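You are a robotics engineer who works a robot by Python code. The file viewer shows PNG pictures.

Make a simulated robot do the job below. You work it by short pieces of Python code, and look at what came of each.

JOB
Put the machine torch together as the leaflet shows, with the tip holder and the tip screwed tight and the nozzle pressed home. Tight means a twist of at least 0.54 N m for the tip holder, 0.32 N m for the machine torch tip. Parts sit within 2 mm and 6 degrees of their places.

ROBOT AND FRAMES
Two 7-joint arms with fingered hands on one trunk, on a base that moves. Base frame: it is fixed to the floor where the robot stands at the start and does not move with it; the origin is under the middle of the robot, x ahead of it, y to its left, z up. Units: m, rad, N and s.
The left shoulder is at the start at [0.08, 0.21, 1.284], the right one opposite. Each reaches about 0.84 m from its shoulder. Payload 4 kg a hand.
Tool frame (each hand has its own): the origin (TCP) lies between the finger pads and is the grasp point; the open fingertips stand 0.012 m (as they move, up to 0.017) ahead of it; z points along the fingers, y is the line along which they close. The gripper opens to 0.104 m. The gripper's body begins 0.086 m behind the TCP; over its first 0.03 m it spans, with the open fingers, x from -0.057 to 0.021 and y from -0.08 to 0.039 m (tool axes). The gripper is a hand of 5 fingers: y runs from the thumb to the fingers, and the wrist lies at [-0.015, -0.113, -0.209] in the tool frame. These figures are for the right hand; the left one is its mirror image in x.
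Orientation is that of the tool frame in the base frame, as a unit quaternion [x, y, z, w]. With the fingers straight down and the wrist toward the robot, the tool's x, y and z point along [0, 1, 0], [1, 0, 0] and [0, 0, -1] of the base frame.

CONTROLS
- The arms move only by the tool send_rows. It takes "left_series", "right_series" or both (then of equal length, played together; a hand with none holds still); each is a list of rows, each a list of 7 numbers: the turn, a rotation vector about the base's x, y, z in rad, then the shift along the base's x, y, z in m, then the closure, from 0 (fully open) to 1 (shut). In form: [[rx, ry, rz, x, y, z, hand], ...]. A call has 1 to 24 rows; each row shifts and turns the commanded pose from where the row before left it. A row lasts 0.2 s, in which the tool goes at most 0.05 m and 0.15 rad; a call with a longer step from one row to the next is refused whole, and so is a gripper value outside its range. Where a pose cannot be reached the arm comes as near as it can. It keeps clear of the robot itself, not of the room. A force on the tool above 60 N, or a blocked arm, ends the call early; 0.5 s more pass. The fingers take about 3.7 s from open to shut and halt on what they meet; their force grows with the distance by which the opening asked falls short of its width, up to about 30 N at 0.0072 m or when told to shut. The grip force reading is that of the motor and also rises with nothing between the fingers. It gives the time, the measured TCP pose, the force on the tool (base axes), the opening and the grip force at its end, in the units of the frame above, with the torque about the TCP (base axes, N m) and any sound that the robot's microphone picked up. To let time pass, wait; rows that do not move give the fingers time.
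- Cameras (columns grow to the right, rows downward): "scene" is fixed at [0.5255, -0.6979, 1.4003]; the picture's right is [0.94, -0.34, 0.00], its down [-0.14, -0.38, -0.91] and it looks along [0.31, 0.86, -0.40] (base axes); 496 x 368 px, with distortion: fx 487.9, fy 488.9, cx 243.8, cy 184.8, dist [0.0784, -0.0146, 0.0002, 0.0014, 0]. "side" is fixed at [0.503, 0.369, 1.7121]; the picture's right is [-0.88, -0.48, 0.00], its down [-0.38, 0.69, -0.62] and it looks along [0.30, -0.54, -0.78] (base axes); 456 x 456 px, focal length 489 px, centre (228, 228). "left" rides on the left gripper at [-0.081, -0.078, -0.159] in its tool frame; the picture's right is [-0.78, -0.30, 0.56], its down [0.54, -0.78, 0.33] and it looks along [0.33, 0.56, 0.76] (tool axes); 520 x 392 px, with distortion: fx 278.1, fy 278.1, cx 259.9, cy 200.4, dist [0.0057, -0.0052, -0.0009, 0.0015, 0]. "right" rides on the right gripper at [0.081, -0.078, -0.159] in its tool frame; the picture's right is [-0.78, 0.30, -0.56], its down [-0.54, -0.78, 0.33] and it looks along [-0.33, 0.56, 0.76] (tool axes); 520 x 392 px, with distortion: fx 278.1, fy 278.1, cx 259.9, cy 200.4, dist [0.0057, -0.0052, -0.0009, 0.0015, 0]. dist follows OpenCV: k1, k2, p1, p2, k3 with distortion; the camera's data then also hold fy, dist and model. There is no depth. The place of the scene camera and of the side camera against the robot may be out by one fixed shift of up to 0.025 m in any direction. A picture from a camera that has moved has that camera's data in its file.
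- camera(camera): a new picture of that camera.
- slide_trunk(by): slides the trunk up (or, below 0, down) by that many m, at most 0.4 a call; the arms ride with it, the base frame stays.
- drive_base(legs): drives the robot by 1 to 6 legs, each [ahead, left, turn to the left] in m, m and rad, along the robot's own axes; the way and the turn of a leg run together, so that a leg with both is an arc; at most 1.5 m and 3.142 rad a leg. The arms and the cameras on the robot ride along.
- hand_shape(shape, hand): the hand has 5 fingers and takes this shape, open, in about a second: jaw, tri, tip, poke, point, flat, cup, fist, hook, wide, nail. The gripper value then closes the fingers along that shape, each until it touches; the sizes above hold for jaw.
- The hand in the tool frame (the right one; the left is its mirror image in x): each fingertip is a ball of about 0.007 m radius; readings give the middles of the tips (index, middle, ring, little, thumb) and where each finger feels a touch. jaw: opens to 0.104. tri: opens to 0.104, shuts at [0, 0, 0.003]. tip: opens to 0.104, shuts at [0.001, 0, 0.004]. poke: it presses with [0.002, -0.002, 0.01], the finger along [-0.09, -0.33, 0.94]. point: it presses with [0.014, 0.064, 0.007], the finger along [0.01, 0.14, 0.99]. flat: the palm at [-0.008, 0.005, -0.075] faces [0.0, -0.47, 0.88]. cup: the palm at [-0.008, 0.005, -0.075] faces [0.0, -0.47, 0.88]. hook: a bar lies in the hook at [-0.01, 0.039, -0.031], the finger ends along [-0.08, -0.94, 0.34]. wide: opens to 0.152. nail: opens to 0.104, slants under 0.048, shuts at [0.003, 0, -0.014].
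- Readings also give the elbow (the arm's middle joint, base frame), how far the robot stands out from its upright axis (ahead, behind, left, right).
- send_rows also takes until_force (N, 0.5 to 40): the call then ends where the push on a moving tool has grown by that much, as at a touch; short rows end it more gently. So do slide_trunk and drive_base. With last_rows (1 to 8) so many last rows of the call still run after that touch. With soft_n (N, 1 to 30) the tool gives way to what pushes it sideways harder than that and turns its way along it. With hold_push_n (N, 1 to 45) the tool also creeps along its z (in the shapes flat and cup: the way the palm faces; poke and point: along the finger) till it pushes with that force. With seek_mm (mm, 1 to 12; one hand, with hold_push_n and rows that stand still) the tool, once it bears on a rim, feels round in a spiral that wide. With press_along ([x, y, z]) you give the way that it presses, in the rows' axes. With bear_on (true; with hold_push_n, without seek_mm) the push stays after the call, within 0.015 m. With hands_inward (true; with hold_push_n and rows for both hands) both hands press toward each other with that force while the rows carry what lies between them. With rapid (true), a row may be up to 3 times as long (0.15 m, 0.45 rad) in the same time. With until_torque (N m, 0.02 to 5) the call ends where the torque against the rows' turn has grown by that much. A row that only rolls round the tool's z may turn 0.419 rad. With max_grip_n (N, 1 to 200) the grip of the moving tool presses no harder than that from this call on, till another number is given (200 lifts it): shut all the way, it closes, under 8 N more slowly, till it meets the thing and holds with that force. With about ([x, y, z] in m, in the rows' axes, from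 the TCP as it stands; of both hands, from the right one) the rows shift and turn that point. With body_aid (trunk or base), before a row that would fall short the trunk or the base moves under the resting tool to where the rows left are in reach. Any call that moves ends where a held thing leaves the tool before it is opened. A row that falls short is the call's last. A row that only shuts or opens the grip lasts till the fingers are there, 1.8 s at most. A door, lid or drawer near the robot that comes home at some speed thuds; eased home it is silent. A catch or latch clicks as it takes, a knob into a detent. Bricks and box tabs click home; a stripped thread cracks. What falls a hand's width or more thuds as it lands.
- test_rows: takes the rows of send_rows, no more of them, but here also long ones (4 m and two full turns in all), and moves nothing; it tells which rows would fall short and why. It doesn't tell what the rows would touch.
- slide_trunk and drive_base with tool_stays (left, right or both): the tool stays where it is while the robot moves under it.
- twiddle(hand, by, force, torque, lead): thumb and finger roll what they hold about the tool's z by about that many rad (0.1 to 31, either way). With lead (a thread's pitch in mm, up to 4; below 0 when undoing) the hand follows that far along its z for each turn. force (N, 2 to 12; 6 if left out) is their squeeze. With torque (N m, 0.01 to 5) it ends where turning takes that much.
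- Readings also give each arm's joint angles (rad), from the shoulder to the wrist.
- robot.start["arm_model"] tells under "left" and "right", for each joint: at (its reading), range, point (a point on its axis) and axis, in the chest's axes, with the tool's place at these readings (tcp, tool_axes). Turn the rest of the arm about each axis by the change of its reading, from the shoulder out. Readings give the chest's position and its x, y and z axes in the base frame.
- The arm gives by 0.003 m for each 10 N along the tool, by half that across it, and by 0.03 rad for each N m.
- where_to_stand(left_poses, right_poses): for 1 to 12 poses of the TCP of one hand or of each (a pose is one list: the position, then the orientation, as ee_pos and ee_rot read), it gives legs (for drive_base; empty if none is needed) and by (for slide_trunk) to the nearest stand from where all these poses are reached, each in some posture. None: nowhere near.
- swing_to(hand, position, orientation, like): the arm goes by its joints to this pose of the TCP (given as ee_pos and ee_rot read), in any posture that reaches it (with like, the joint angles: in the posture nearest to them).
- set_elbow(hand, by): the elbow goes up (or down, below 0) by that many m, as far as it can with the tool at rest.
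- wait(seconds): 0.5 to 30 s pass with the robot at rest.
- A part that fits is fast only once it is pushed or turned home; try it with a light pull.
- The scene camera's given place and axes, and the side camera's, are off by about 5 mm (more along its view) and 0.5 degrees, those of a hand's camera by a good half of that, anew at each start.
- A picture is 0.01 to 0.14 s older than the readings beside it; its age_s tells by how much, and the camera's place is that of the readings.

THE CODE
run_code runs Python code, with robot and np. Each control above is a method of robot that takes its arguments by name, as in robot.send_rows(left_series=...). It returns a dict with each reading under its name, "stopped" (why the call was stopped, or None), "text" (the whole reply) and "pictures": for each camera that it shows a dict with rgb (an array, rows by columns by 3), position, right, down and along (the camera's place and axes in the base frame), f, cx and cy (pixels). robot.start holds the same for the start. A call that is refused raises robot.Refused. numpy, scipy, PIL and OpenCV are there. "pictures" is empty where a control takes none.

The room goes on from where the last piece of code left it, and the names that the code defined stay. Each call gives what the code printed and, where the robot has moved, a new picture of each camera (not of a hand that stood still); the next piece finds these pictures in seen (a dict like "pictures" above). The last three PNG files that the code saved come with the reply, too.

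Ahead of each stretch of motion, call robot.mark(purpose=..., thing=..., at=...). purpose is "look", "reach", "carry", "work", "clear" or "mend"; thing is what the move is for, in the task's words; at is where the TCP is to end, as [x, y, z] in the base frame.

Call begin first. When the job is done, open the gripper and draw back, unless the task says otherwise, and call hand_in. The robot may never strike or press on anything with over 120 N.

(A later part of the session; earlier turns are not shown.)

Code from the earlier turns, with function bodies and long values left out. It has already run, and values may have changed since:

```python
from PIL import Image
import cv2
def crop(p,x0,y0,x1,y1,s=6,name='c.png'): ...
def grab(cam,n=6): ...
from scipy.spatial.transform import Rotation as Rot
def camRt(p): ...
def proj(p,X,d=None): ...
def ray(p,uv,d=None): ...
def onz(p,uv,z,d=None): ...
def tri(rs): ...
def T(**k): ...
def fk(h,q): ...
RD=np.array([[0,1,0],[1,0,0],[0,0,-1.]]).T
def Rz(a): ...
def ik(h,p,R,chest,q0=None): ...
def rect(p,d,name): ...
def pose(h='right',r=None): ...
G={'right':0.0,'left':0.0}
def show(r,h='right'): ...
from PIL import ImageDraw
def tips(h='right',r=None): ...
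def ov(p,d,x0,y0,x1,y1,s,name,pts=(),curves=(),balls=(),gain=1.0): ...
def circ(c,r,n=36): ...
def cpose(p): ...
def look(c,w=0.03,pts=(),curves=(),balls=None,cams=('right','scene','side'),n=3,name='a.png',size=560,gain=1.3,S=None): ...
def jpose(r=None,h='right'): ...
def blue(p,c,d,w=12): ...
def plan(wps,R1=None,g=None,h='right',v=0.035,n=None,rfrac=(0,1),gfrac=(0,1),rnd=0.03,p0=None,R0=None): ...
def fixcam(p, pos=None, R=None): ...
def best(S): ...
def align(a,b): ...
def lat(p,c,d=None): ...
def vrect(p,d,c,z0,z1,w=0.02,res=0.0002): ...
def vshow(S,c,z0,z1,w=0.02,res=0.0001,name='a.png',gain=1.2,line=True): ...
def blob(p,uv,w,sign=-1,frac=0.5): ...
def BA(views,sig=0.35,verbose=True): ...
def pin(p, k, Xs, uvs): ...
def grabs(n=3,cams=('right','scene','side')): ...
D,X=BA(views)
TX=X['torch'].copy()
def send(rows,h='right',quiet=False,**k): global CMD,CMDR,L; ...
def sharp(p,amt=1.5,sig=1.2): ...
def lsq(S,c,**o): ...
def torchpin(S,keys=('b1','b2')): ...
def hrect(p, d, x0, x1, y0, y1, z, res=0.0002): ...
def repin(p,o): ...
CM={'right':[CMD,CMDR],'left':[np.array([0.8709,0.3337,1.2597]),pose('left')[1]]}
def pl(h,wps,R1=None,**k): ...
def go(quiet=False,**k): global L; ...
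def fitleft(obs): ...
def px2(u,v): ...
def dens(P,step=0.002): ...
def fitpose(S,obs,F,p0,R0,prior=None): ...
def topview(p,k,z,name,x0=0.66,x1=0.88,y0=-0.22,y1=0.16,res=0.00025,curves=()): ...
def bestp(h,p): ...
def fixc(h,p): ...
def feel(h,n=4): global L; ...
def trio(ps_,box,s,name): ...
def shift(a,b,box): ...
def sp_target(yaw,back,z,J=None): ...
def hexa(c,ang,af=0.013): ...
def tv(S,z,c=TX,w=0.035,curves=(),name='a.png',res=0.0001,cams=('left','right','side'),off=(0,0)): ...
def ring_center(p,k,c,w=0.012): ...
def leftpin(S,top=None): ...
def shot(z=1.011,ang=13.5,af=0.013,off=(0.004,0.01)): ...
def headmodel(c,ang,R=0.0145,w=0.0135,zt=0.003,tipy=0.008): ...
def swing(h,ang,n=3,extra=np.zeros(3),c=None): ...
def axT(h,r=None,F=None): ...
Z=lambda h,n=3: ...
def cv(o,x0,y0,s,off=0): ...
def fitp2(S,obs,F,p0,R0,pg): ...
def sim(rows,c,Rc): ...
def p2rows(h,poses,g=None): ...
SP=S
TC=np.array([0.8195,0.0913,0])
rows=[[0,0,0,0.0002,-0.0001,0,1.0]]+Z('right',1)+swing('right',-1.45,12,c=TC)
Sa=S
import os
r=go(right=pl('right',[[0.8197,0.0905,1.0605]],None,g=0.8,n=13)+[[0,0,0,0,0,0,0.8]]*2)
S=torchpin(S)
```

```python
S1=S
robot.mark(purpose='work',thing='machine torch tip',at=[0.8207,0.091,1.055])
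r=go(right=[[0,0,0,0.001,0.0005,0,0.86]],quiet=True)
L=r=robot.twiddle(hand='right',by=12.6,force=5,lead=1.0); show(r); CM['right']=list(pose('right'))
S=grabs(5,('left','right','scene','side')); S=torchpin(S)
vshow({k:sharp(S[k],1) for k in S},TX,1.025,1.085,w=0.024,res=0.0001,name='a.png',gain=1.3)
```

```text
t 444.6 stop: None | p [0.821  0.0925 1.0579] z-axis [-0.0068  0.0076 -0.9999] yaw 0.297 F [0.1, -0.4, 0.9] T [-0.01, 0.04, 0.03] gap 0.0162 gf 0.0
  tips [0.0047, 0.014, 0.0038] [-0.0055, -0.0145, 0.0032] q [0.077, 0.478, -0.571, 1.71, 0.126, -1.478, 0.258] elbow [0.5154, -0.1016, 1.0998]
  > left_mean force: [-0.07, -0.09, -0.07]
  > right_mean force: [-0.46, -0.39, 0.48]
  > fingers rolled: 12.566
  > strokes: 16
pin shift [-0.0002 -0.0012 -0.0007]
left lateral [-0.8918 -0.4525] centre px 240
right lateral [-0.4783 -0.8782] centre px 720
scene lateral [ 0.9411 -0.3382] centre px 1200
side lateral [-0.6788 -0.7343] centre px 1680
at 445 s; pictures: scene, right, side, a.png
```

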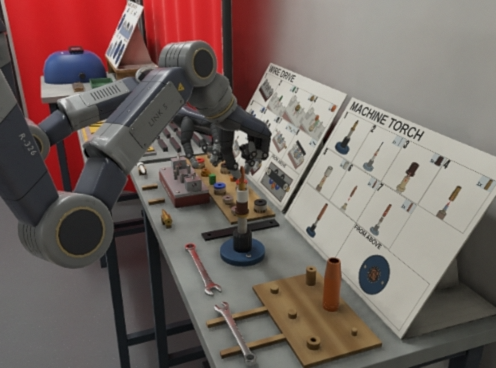

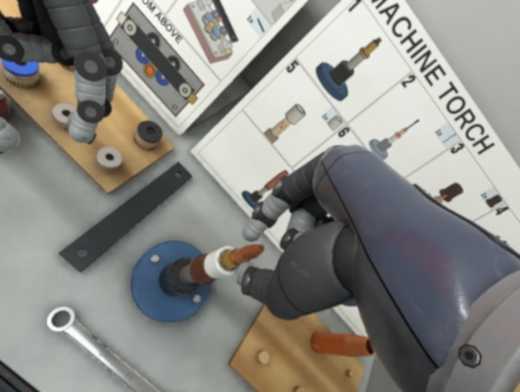

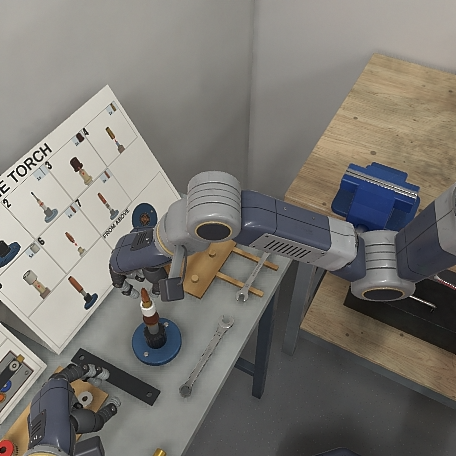

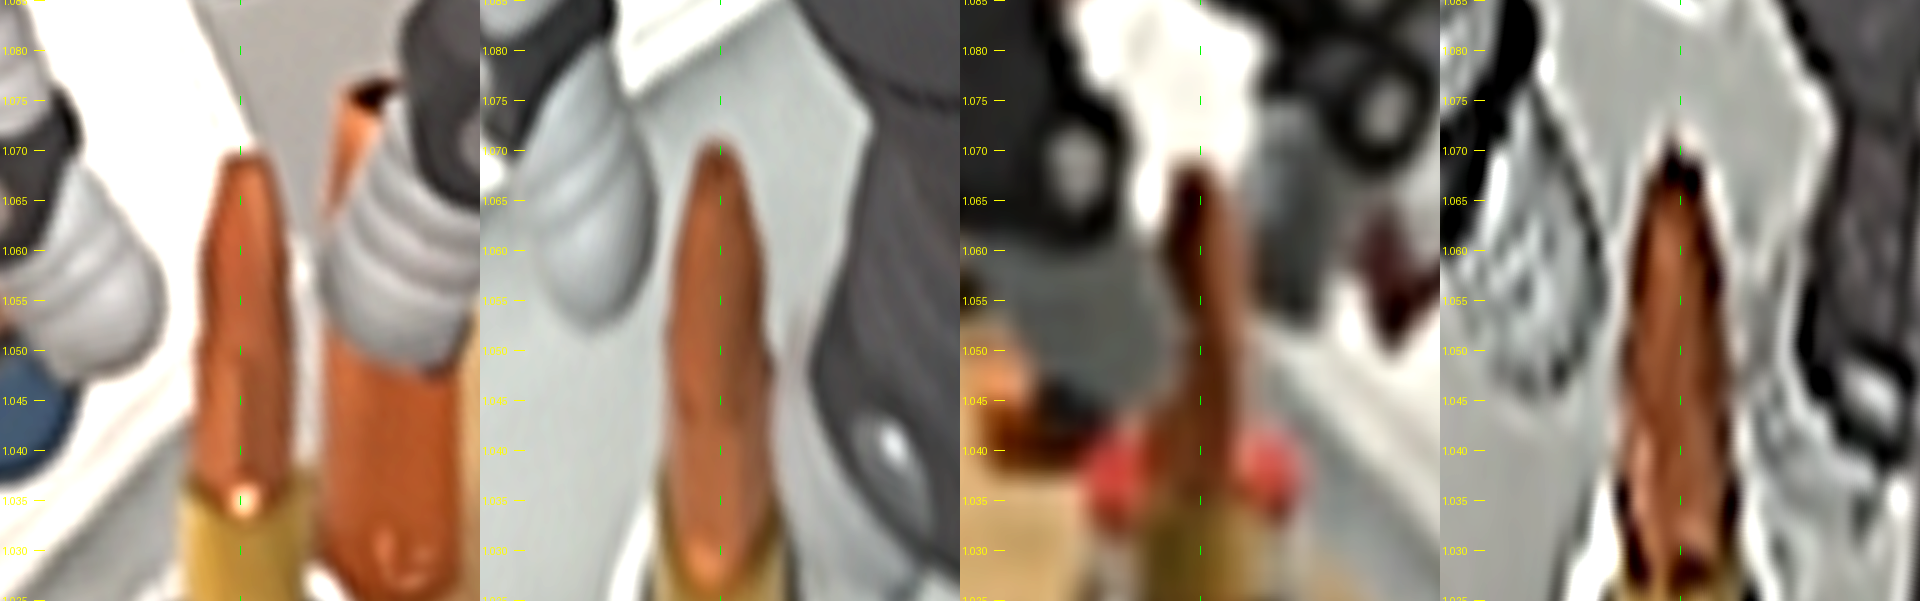

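```python
S2=S
L=r=robot.twiddle(hand='right',by=12.6,force=5,lead=2.2); show(r); CM['right']=list(pose('right'))
S=grabs(5,('left','right','scene','side')); S=torchpin(S)
vshow({k:sharp(S[k],1) for k in S},TX,1.025,1.085,w=0.024,res=0.0001,name='a.png',gain=1.3)
```

```text
t 469.3 stop: it turns too hard, or the strokes slip, at about 0.07 N m | p [0.8218 0.0909 1.0556] z-axis [-0.0053  0.0063 -1.    ] yaw 0.304 F [0.3, -0.3, -0.7] T [0.0, -0.01, 0.0] gap 0.0137 gf 0.0
  tips [0.0, 0.0147, 0.0039] [0.0011, -0.0142, 0.0033] q [0.079, 0.473, -0.572, 1.707, 0.127, -1.47, 0.25] elbow [0.512, -0.0999, 1.1034]
  > left_mean force: [-0.13, -0.06, 0.0]
  > right_mean force: [-0.88, -0.25, 0.15]
  > fingers rolled: 8.255
  > strokes: 11
pin shift [ 0.0007 -0.0018 -0.0002]
left lateral [-0.892  -0.4521] centre px 240
right lateral [-0.4707 -0.8823] centre px 720
scene lateral [ 0.9411 -0.3382] centre px 1200
side lateral [-0.6788 -0.7343] centre px 1680
at 469 s; pictures: scene, side, a.png
```

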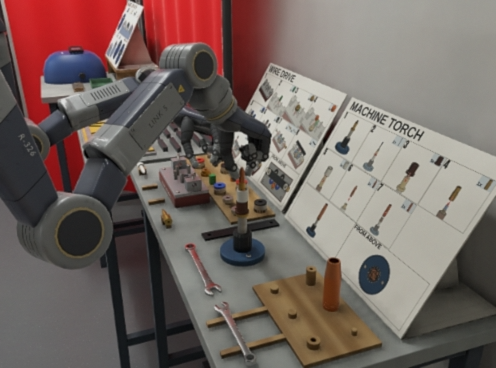

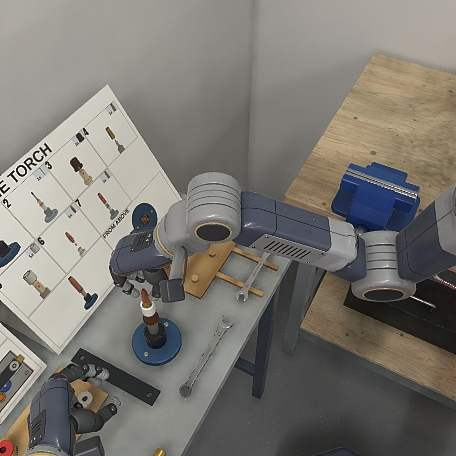

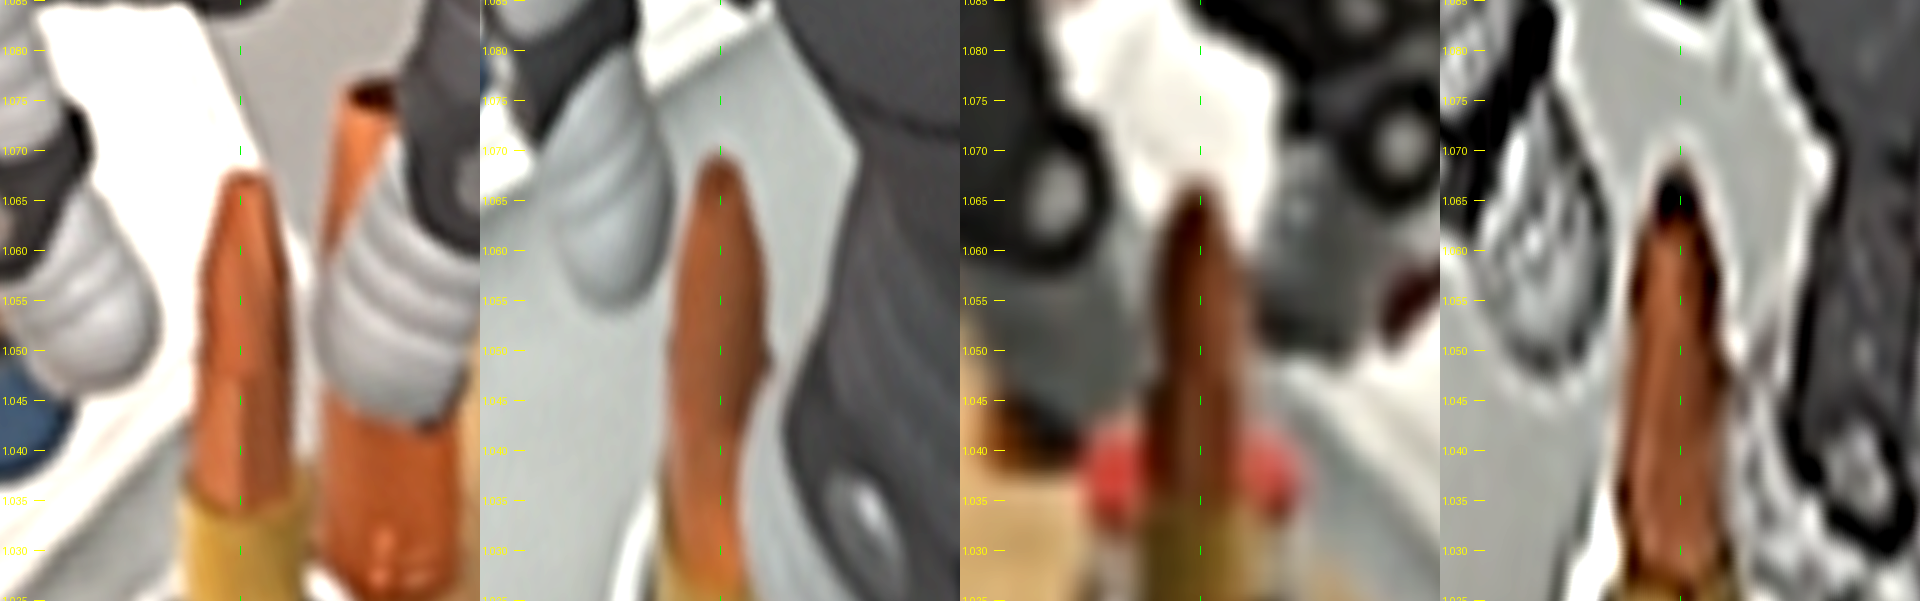

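```python
Stip=S
ims=[np.array(topview(sharp(SP[k],1),k,0.8923,None,0.71,0.75,-0.205,-0.045,0.0001)) for k in ('right','left','side')]
Image.fromarray(np.vstack(ims)).save('a.png')
# side elevation from the low left view: plane x = 0.725 (near edge of the handle)
def planeview(p,k,o,ex,ey,nx,ny,res):
    uu,vv=np.meshgrid(np.arange(nx),np.arange(ny)); P=np.array(o)+uu.reshape(-1,1)*res*np.array(ex)+vv.reshape(-1,1)*res*np.array(ey)
    m=proj(p,P,D[k]).reshape(ny,nx,2).astype(np.float32)-0.5
    return cv2.remap(p['rgb'],m[...,0],m[...,1],cv2.INTER_CUBIC)
im=Image.fromarray(planeview(sharp(SP['left'],1),'left',[0.725,-0.045,0.91],[0,-1,0],[0,0,-1],1600,400,0.0001)); dr=ImageDraw.Draw(im)
for z in (0.88,0.885,0.89,0.895,0.9):
    dr.text((2,(0.91-z)/1e-4-5),'%.3f'%z,fill=(255,255,0))
    for u in range(50,1600,100): dr.line([u-4,(0.91-z)/1e-4,u+4,(0.91-z)/1e-4],fill=(255,255,0))
im.save('b.png')
```

```text
at 469 s; pictures: a.png, b.png
```

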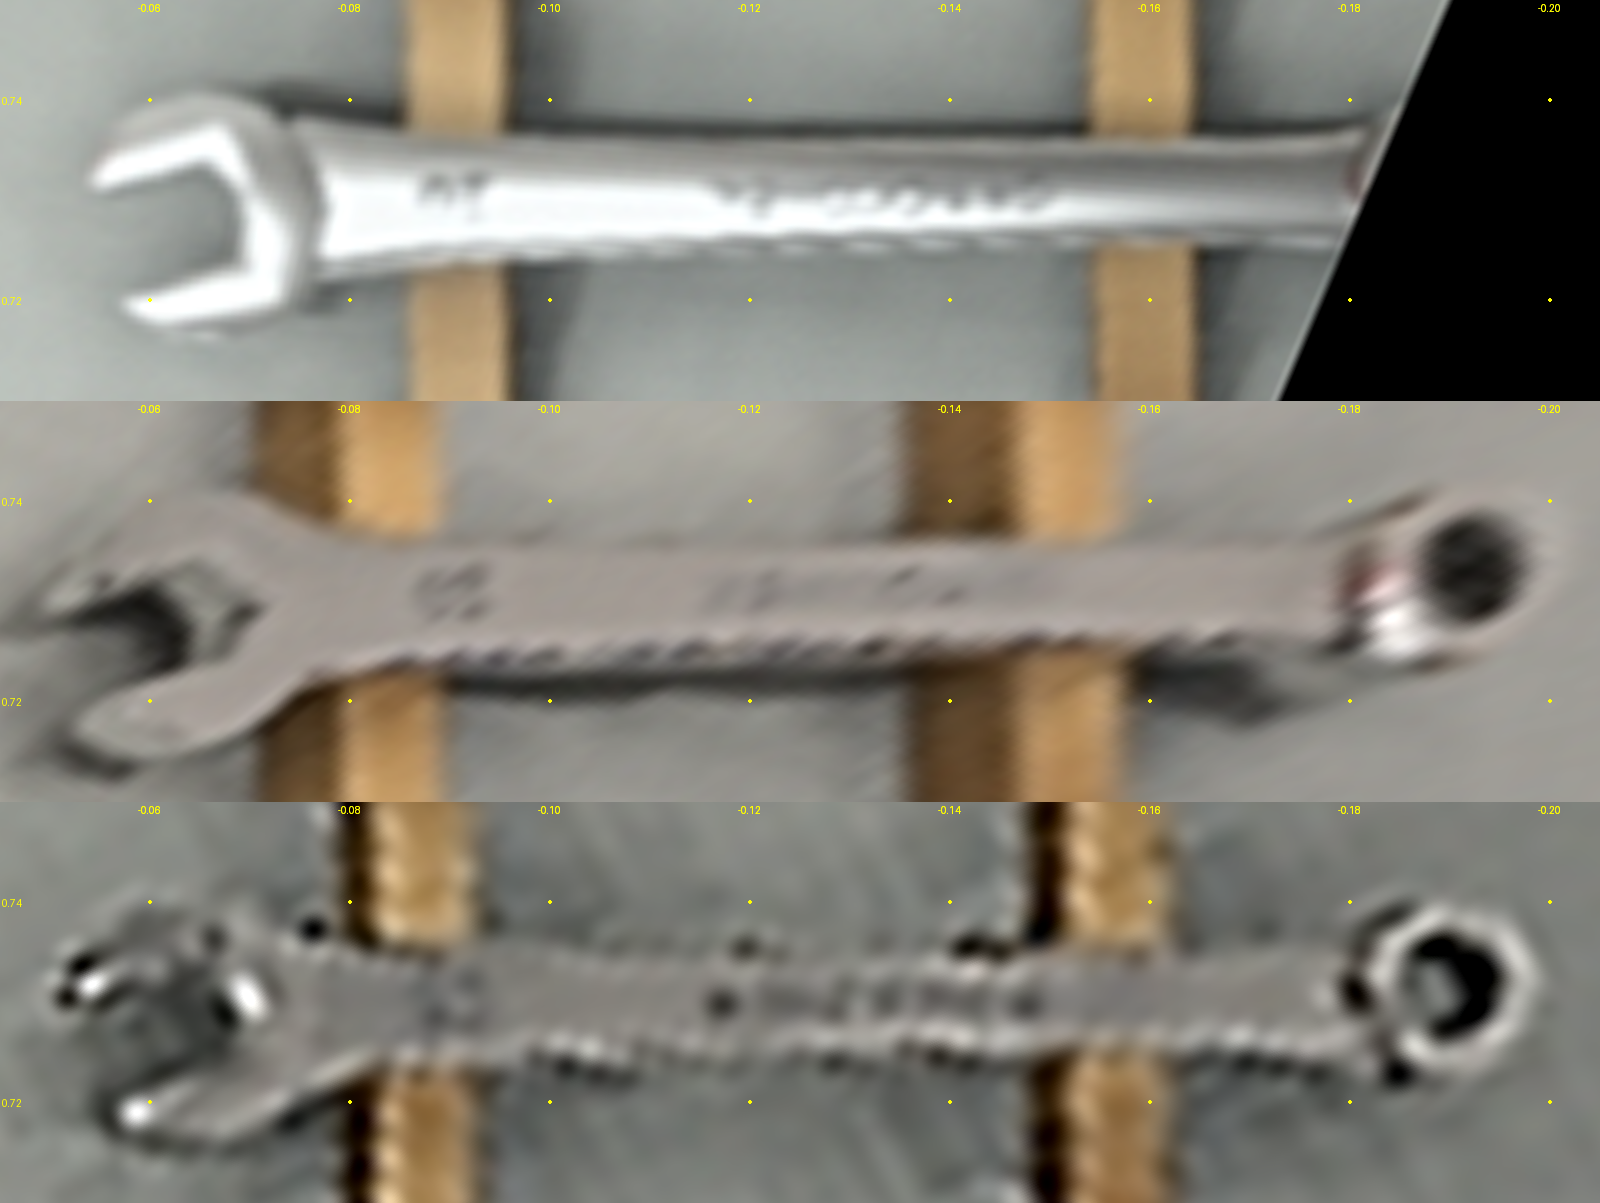

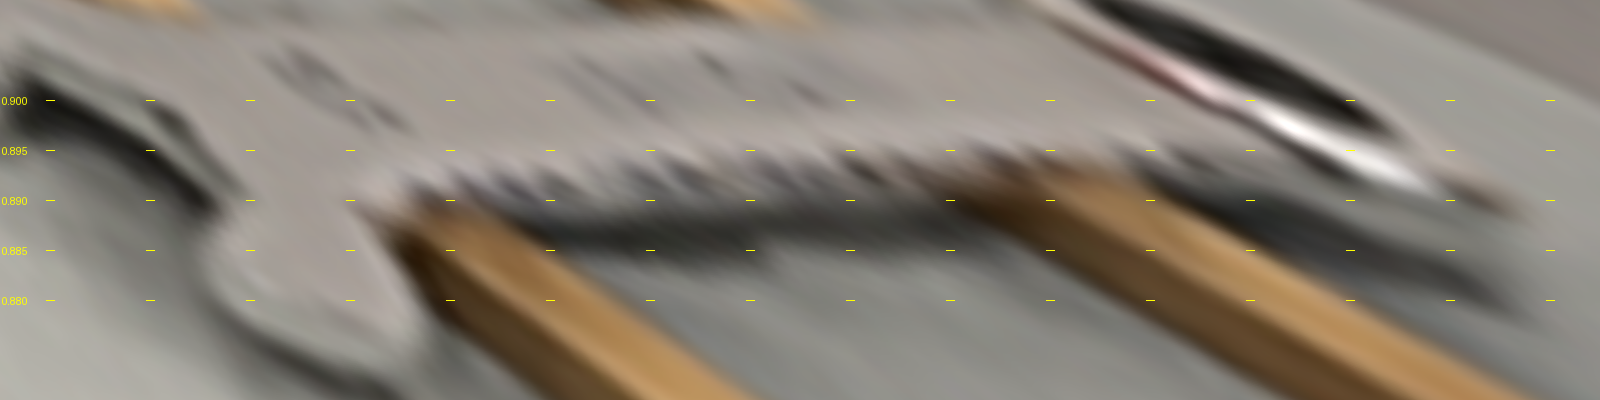

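```python
G['right']=0.86
RS=Rz(0.011)@Rot.from_euler('y',-2.5,degrees=True).as_matrix()@RD
gs=np.array([0.7304,-0.1245,0.8936])
robot.mark(purpose='reach',thing='10 mm spanner',at=list(gs))
c0=CM['right'][0]
rows=pl('right',[[c0[0],c0[1],1.108],[0.77,-0.03,1.06],[gs[0],gs[1],0.975],[gs[0],gs[1],0.93]],RS,g=0.0,n=20,rfrac=(0.15,0.9),rnd=0.025)
print(robot.test_rows(right_series=rows)['text'])
r=go(right=rows,quiet=True)
L=r=robot.hand_shape(shape='tri',hand='right'); G['right']=0.0
r=go(right=pl('right',[[gs[0],gs[1],0.908]],None,g=0.72,n=12)+[[0,0,0,0,0,0,0.72]]*2)
S=grabs(5,('left','right','scene','side')); S['right']=fixc('right',S['right']); SH=S
ims=[np.array(topview(sharp(S[k],1),k,0.8923,None,0.70,0.76,-0.205,-0.045,0.0001)) for k in ('right','side')]
Image.fromarray(np.vstack(ims)).save('a.png')
vshow({k:sharp(S[k],1) for k in ('left','scene','side')},TX,1.025,1.07,w=0.012,res=0.00005,name='b.png',gain=1.3)
```

```text
every row is in reach
right fingertips at the last pose, as now bent (base frame): [[0.745, -0.124, 0.927], [0.724, -0.132, 0.979], [0.72, -0.149, 0.987], [0.719, -0.161, 0.993], [0.716, -0.123, 0.926]]
t 478.1 stop: None | p [ 0.7277 -0.1241  0.9087] z-axis [ 0.0481  0.0001 -0.9988] yaw 0.004 F [-0.6, -0.8, 0.6] T [0.03, 0.0, -0.04] gap 0.0286 gf 0.0
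  tips [0.0095, 0.0211, 0.0045] [0.0, -0.0217, 0.003] q [0.581, -0.202, -0.257, 1.796, 0.216, -0.949, -0.424] elbow [0.3197, -0.0412, 1.0861]
  > left_mean force: [-0.06, 0.01, 0.11]
  > right_mean force: [0.59, 0.25, 0.18]
  > right joints allow a turn about the tool's z of: [1.92, -3.665]
  CMD [ 0.7304 -0.1245  0.908 ] jp [ 0.7263 -0.1246  0.9111]
right read [ 0.7277 -0.1241  0.9087] cam [ 0.7287 -0.1241  0.9085] joints [ 0.729  -0.1256  0.9093]
left lateral [-0.8915 -0.453 ] centre px 240
scene lateral [ 0.9411 -0.3382] centre px 720
side lateral [-0.6788 -0.7343] centre px 1200
at 478 s; pictures: scene, right, side, a.png, b.png
```

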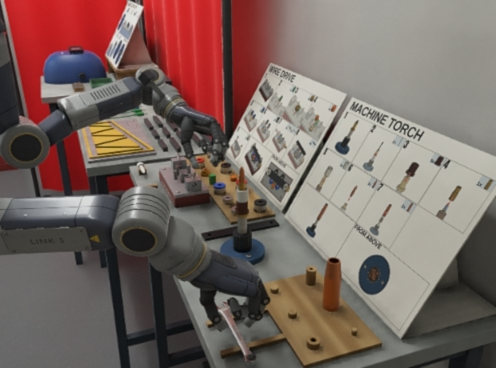

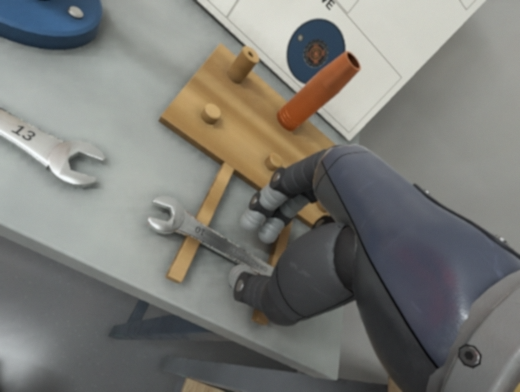

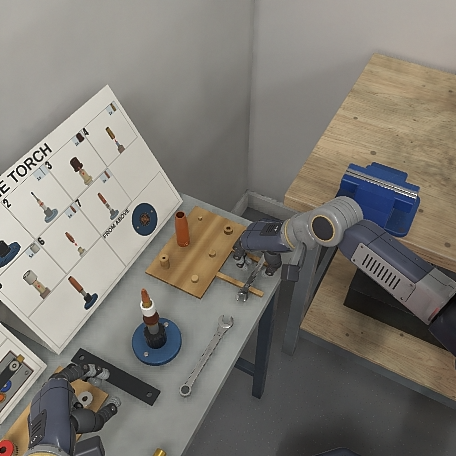

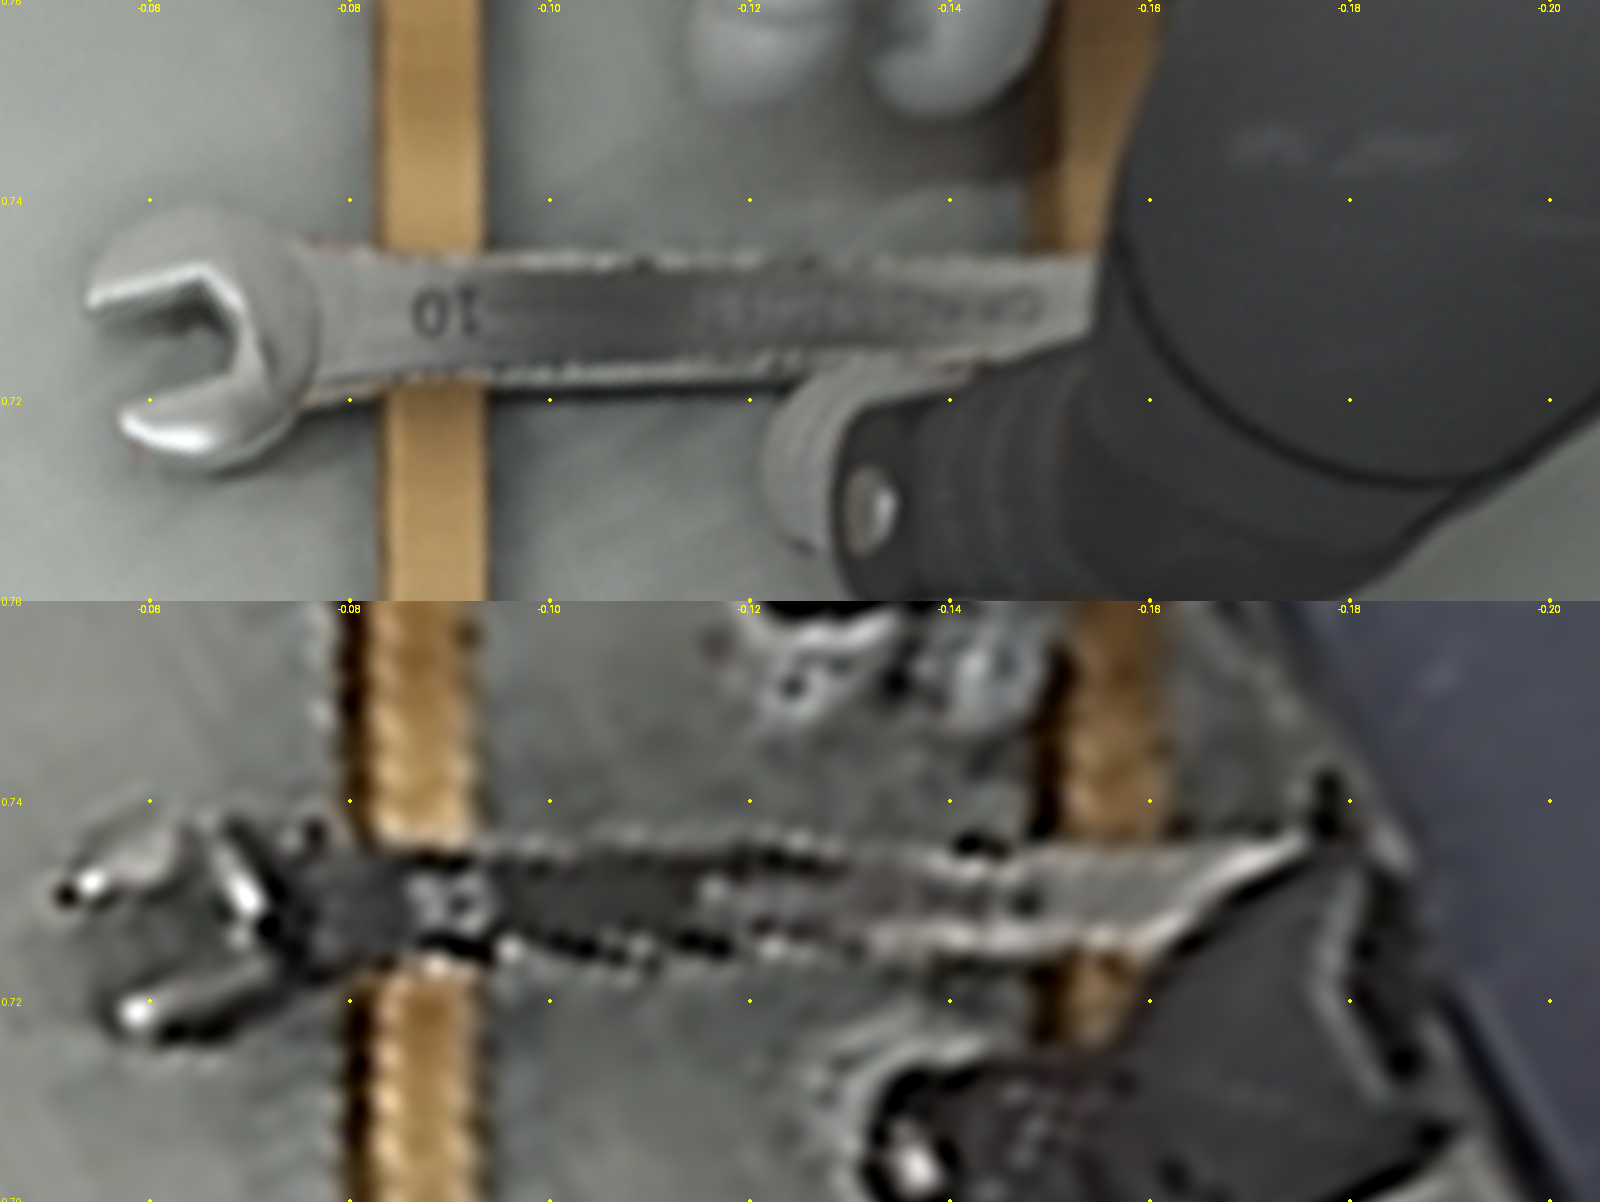

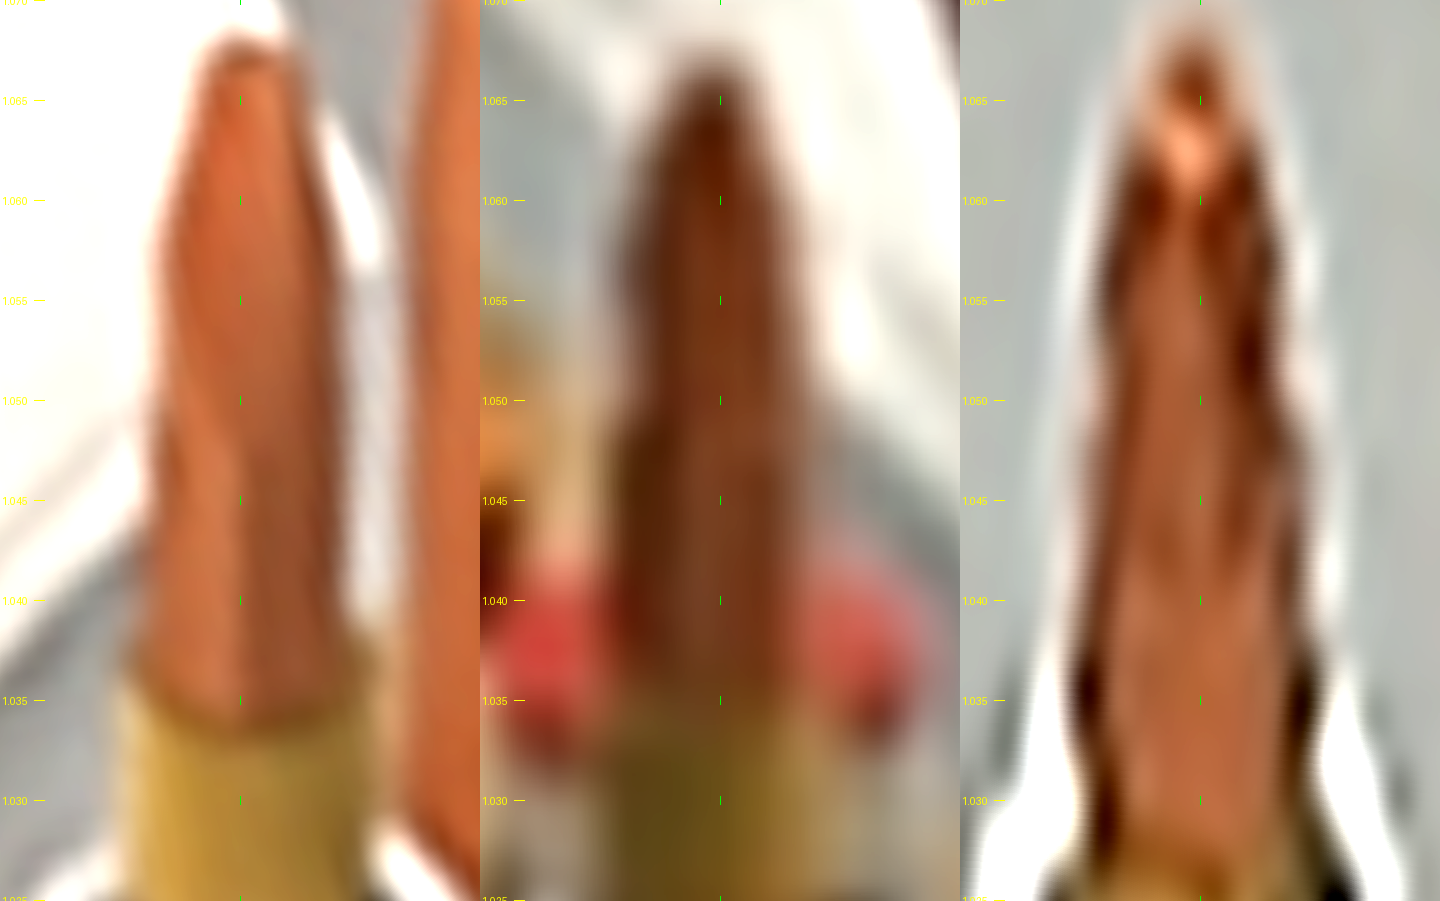

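```python
gs=np.array([0.7311,-0.1243,0.8928])
r=go(right=pl('right',[gs],None,g=0.8,n=6),quiet=True,until_force=3); print(r['stopped'],r['right_ft_force'],r.get('right_touch'),r['right_ee_pos'])
r=go(right=[[0,0,0,0,0,0,1.0]],max_grip_n=7)
feel('right',2)
S=grabs(5,('right','scene','side')); S['right']=fixc('right',S['right']); SG=S
ims=[np.array(topview(sharp(S[k],1),k,0.8923,None,0.70,0.76,-0.205,-0.045,0.0001)) for k in ('right','side')]
Image.fromarray(np.vstack(ims)).save('a.png')
look(gs,w=0.03,cams=('right','scene','side'),S=S,balls=[],size=600,gain=1.6,name='b.png')
```

```text
None [-0.1, -0.6, -0.9] None [0.7307, -0.1233, 0.8943]
t 481.1 stop: None | p [ 0.7305 -0.1233  0.8942] z-axis [ 0.0481  0.0001 -0.9988] yaw 0.004 F [0.2, -0.5, -0.3] T [0.0, 0.0, 0.0] gap 0.0088 gf 6.9
  tips [0.0088, 0.0115, 0.0039] [0.0004, -0.0121, 0.0025] q [0.578, -0.201, -0.253, 1.744, 0.227, -0.901, -0.438] elbow [0.3228, -0.0421, 1.0826]
  > left_mean force: [-0.02, -0.05, 0.14]
  > right_mean force: [0.28, -0.03, 0.38]
  > right_touch: [[0.0088, 0.0058, 0.0031], [-0.0094, 0.0046, 0.0046], -, -, [0.0003, -0.0057, 0.0025]]
  > right joints allow a turn about the tool's z of: [2.094, -3.491]
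  CMD [ 0.7311 -0.1243  0.8928] jp [ 0.7274 -0.1243  0.8956]
F,T [-0.025 -0.18   0.035  0.005 -0.005  0.   ] gap 0.0088 gf 7.3
touch [[0.0093, 0.006, 0.0035], [-0.009, 0.0052, 0.004], [0.0, -0.0062, 0.0036]] [2 2 0 0 2]
tips  [[0.0088, 0.0115, 0.0039], [-0.0093, 0.0105, 0.0036], [0.0004, -0.0121, 0.0025]]
right read [ 0.7306 -0.1233  0.8942] cam [ 0.729  -0.1253  0.8937] joints [ 0.7306 -0.1256  0.894 ]
right x0,y0,s 209 206 6 offset 0
scene x0,y0,s 216 309 15 offset 600
side x0,y0,s 239 257 20 offset 1200
at 482 s; pictures: scene, right, side, a.png, b.png
```

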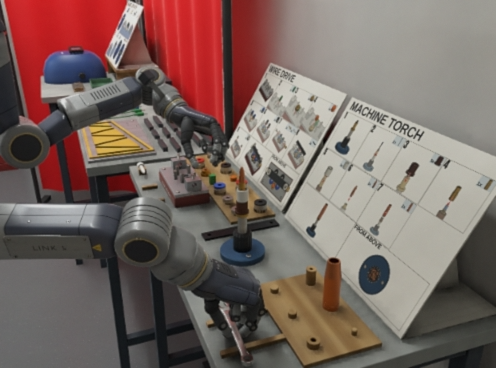

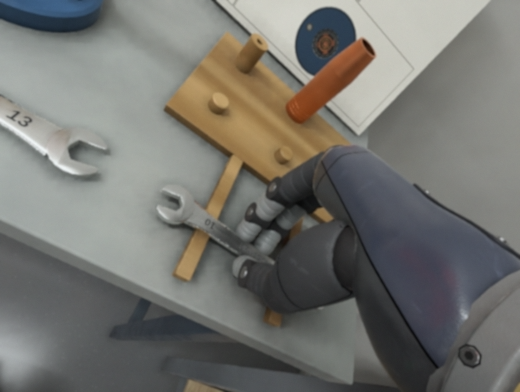

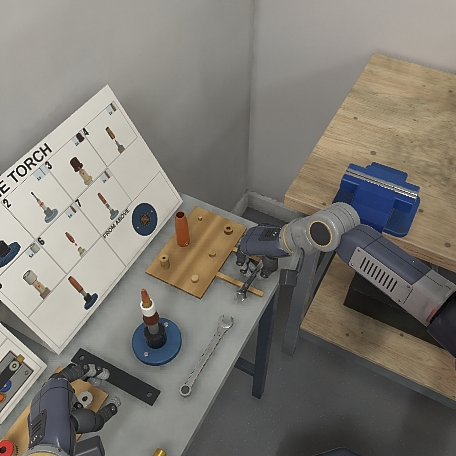

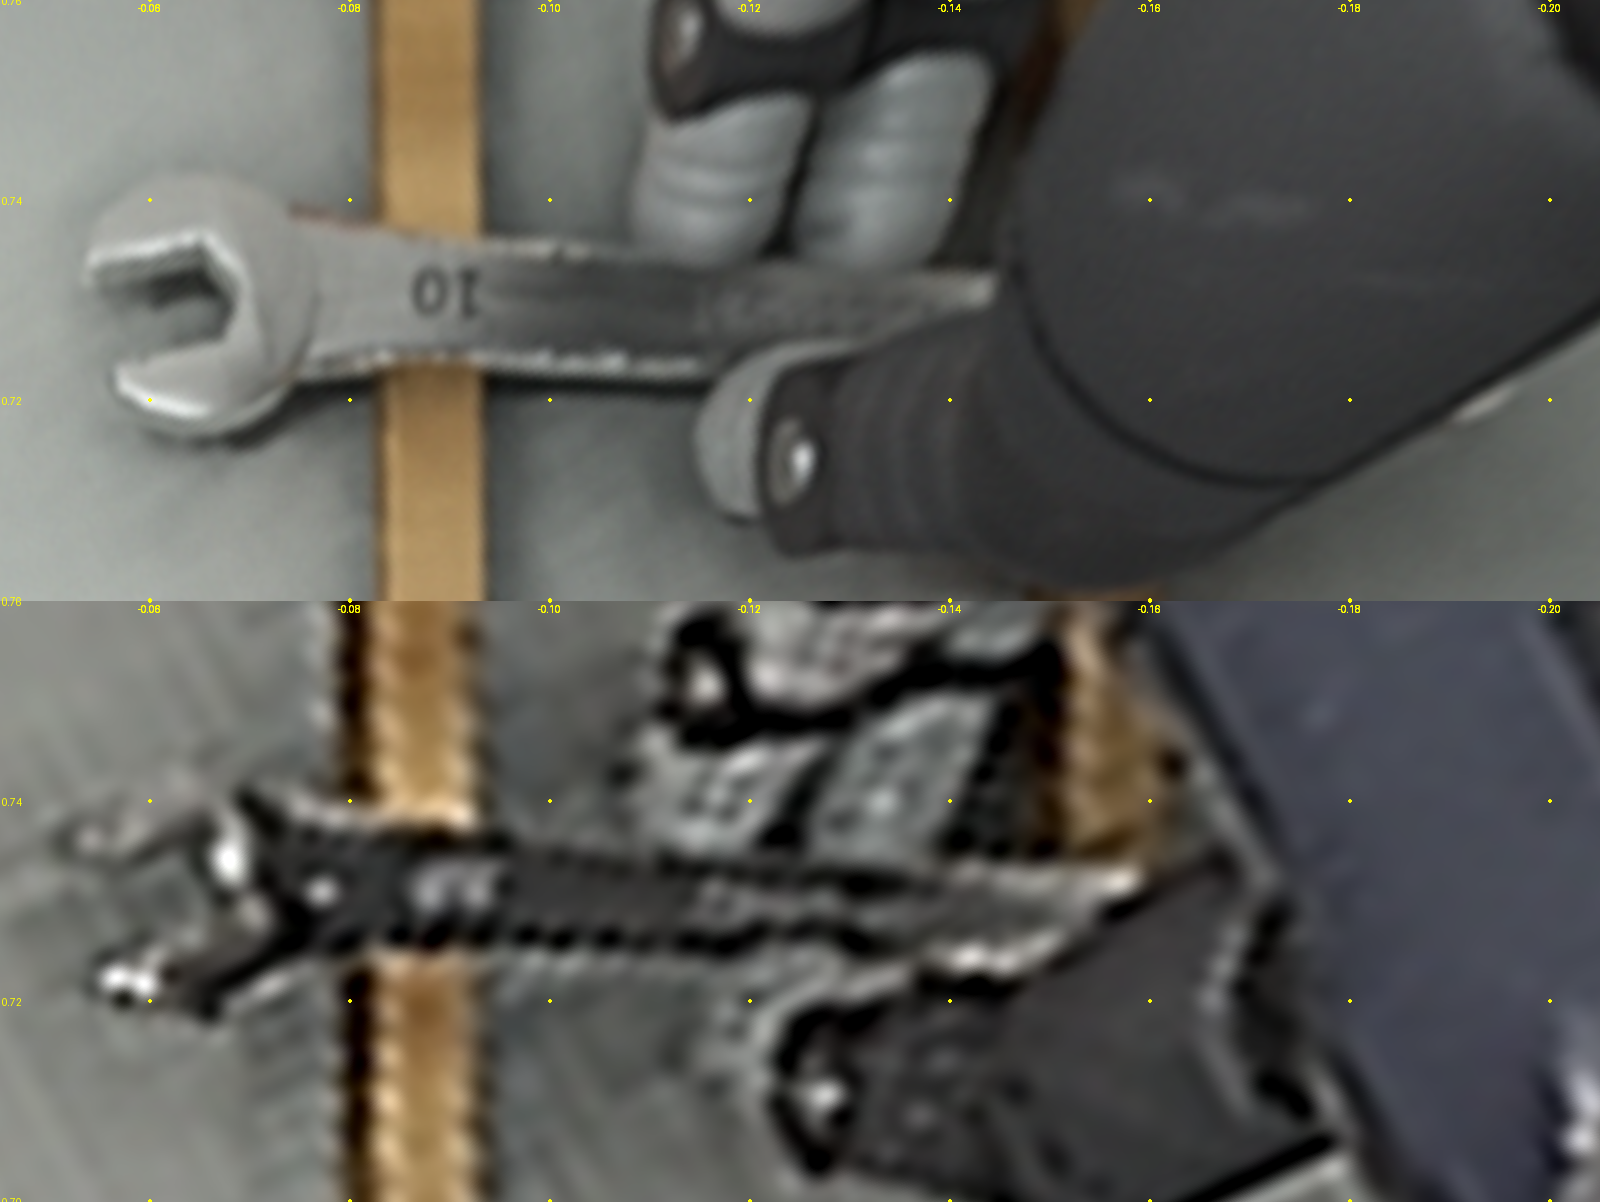

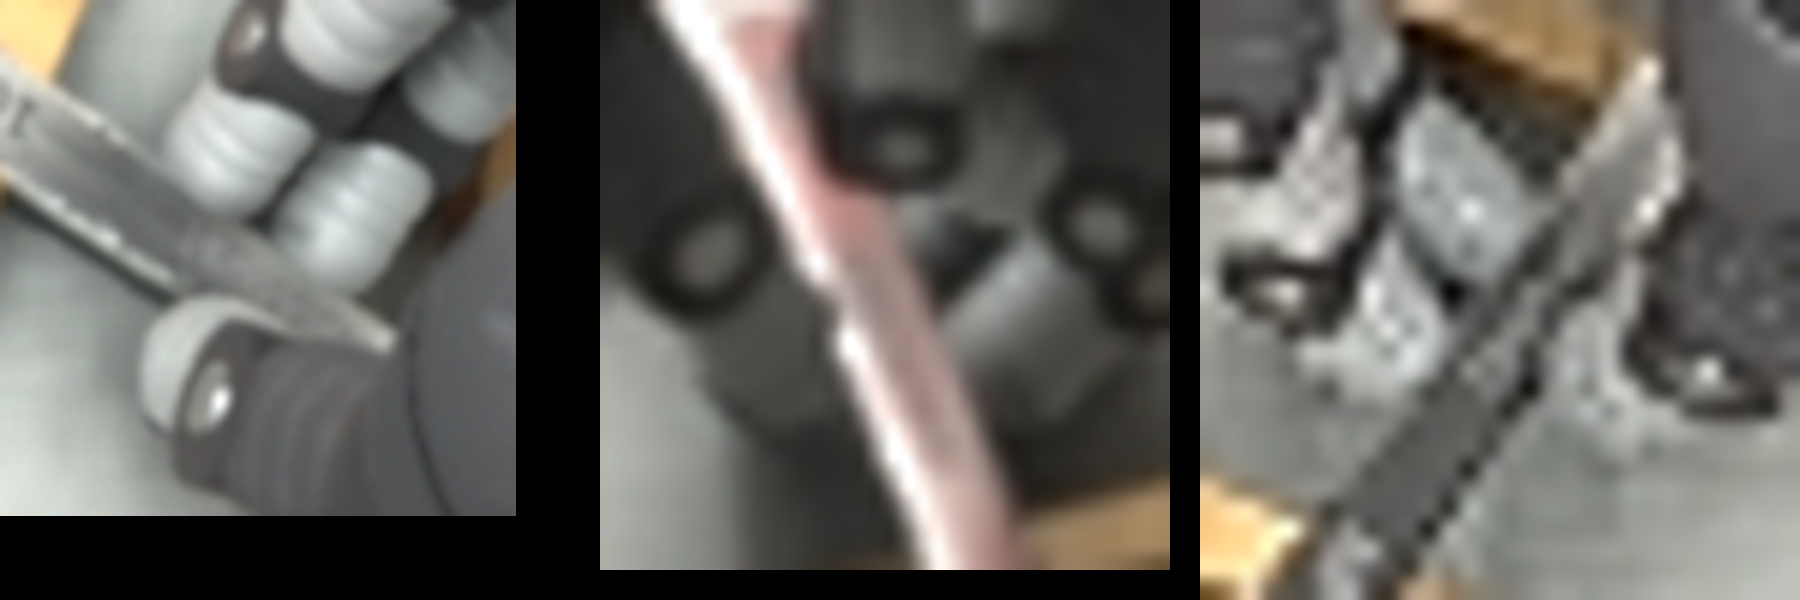

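```python
p=SG['right']['tcp']; R=pose('right')[1]
def tvp(u,v,z=0.8926): return np.array([0.76-v*1e-4,-0.045-u*1e-4,z])
jc_w=tvp(188,296,0.8901); jc_t=R.T@(jc_w-p)
jd_t=R.T@np.array([np.cos(np.radians(103)),np.sin(np.radians(103)),0])
J10=dens(np.array([tvp(*q) for q in [(88,263),(205,235),(243,277),(242,310),(228,343),(117,368)]]),0.001)
H10=np.vstack([J10,dens(np.array([tvp(292,207),tvp(430,238),tvp(700,262)]),0.002),dens(np.array([tvp(305,365),tvp(400,355),tvp(700,362)]),0.002)])
H10_t=(H10-p)@R; RSg=CM['right'][1].copy(); gs_c=CM['right'][0].copy()
hexang=114.5
Rn=Rz(np.radians(hexang-103))@RSg; dj=np.array([np.cos(np.radians(hexang)),np.sin(np.radians(hexang)),0])
seat=np.r_[TX[:2],1.0425]-Rz(np.radians(hexang-103))@(jc_w-p); pre=seat-0.019*dj; print(seat,pre)
robot.mark(purpose='carry',thing='10 mm spanner',at=list(seat))
r=go(right=[[0,0,0,0,0,z,1.0] for z in (0.002,0.004,0.004)],quiet=True); print(r['stopped'],r['right_ft_force'],r['right_touch'],r['right_finger_force'],r['right_finger_gap'])
q=grab('right',3)
Image.fromarray(np.hstack([SG['right']['rgb'][170:290,140:300],q['rgb'][170:290,140:300]])).resize((1920,720),Image.BICUBIC).save('a.png')
```

```text
[0.8324 0.0304 1.0464] [0.8403 0.0131 1.0464]
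None [0.2, -0.2, -0.5] [[0.0086, 0.0042, 0.0033], [-0.0087, 0.005, 0.003], None, None, [0.0004, -0.0066, 0.0034]] 6.7 0.0073
at 483 s; pictures: scene, right, side, a.png
```

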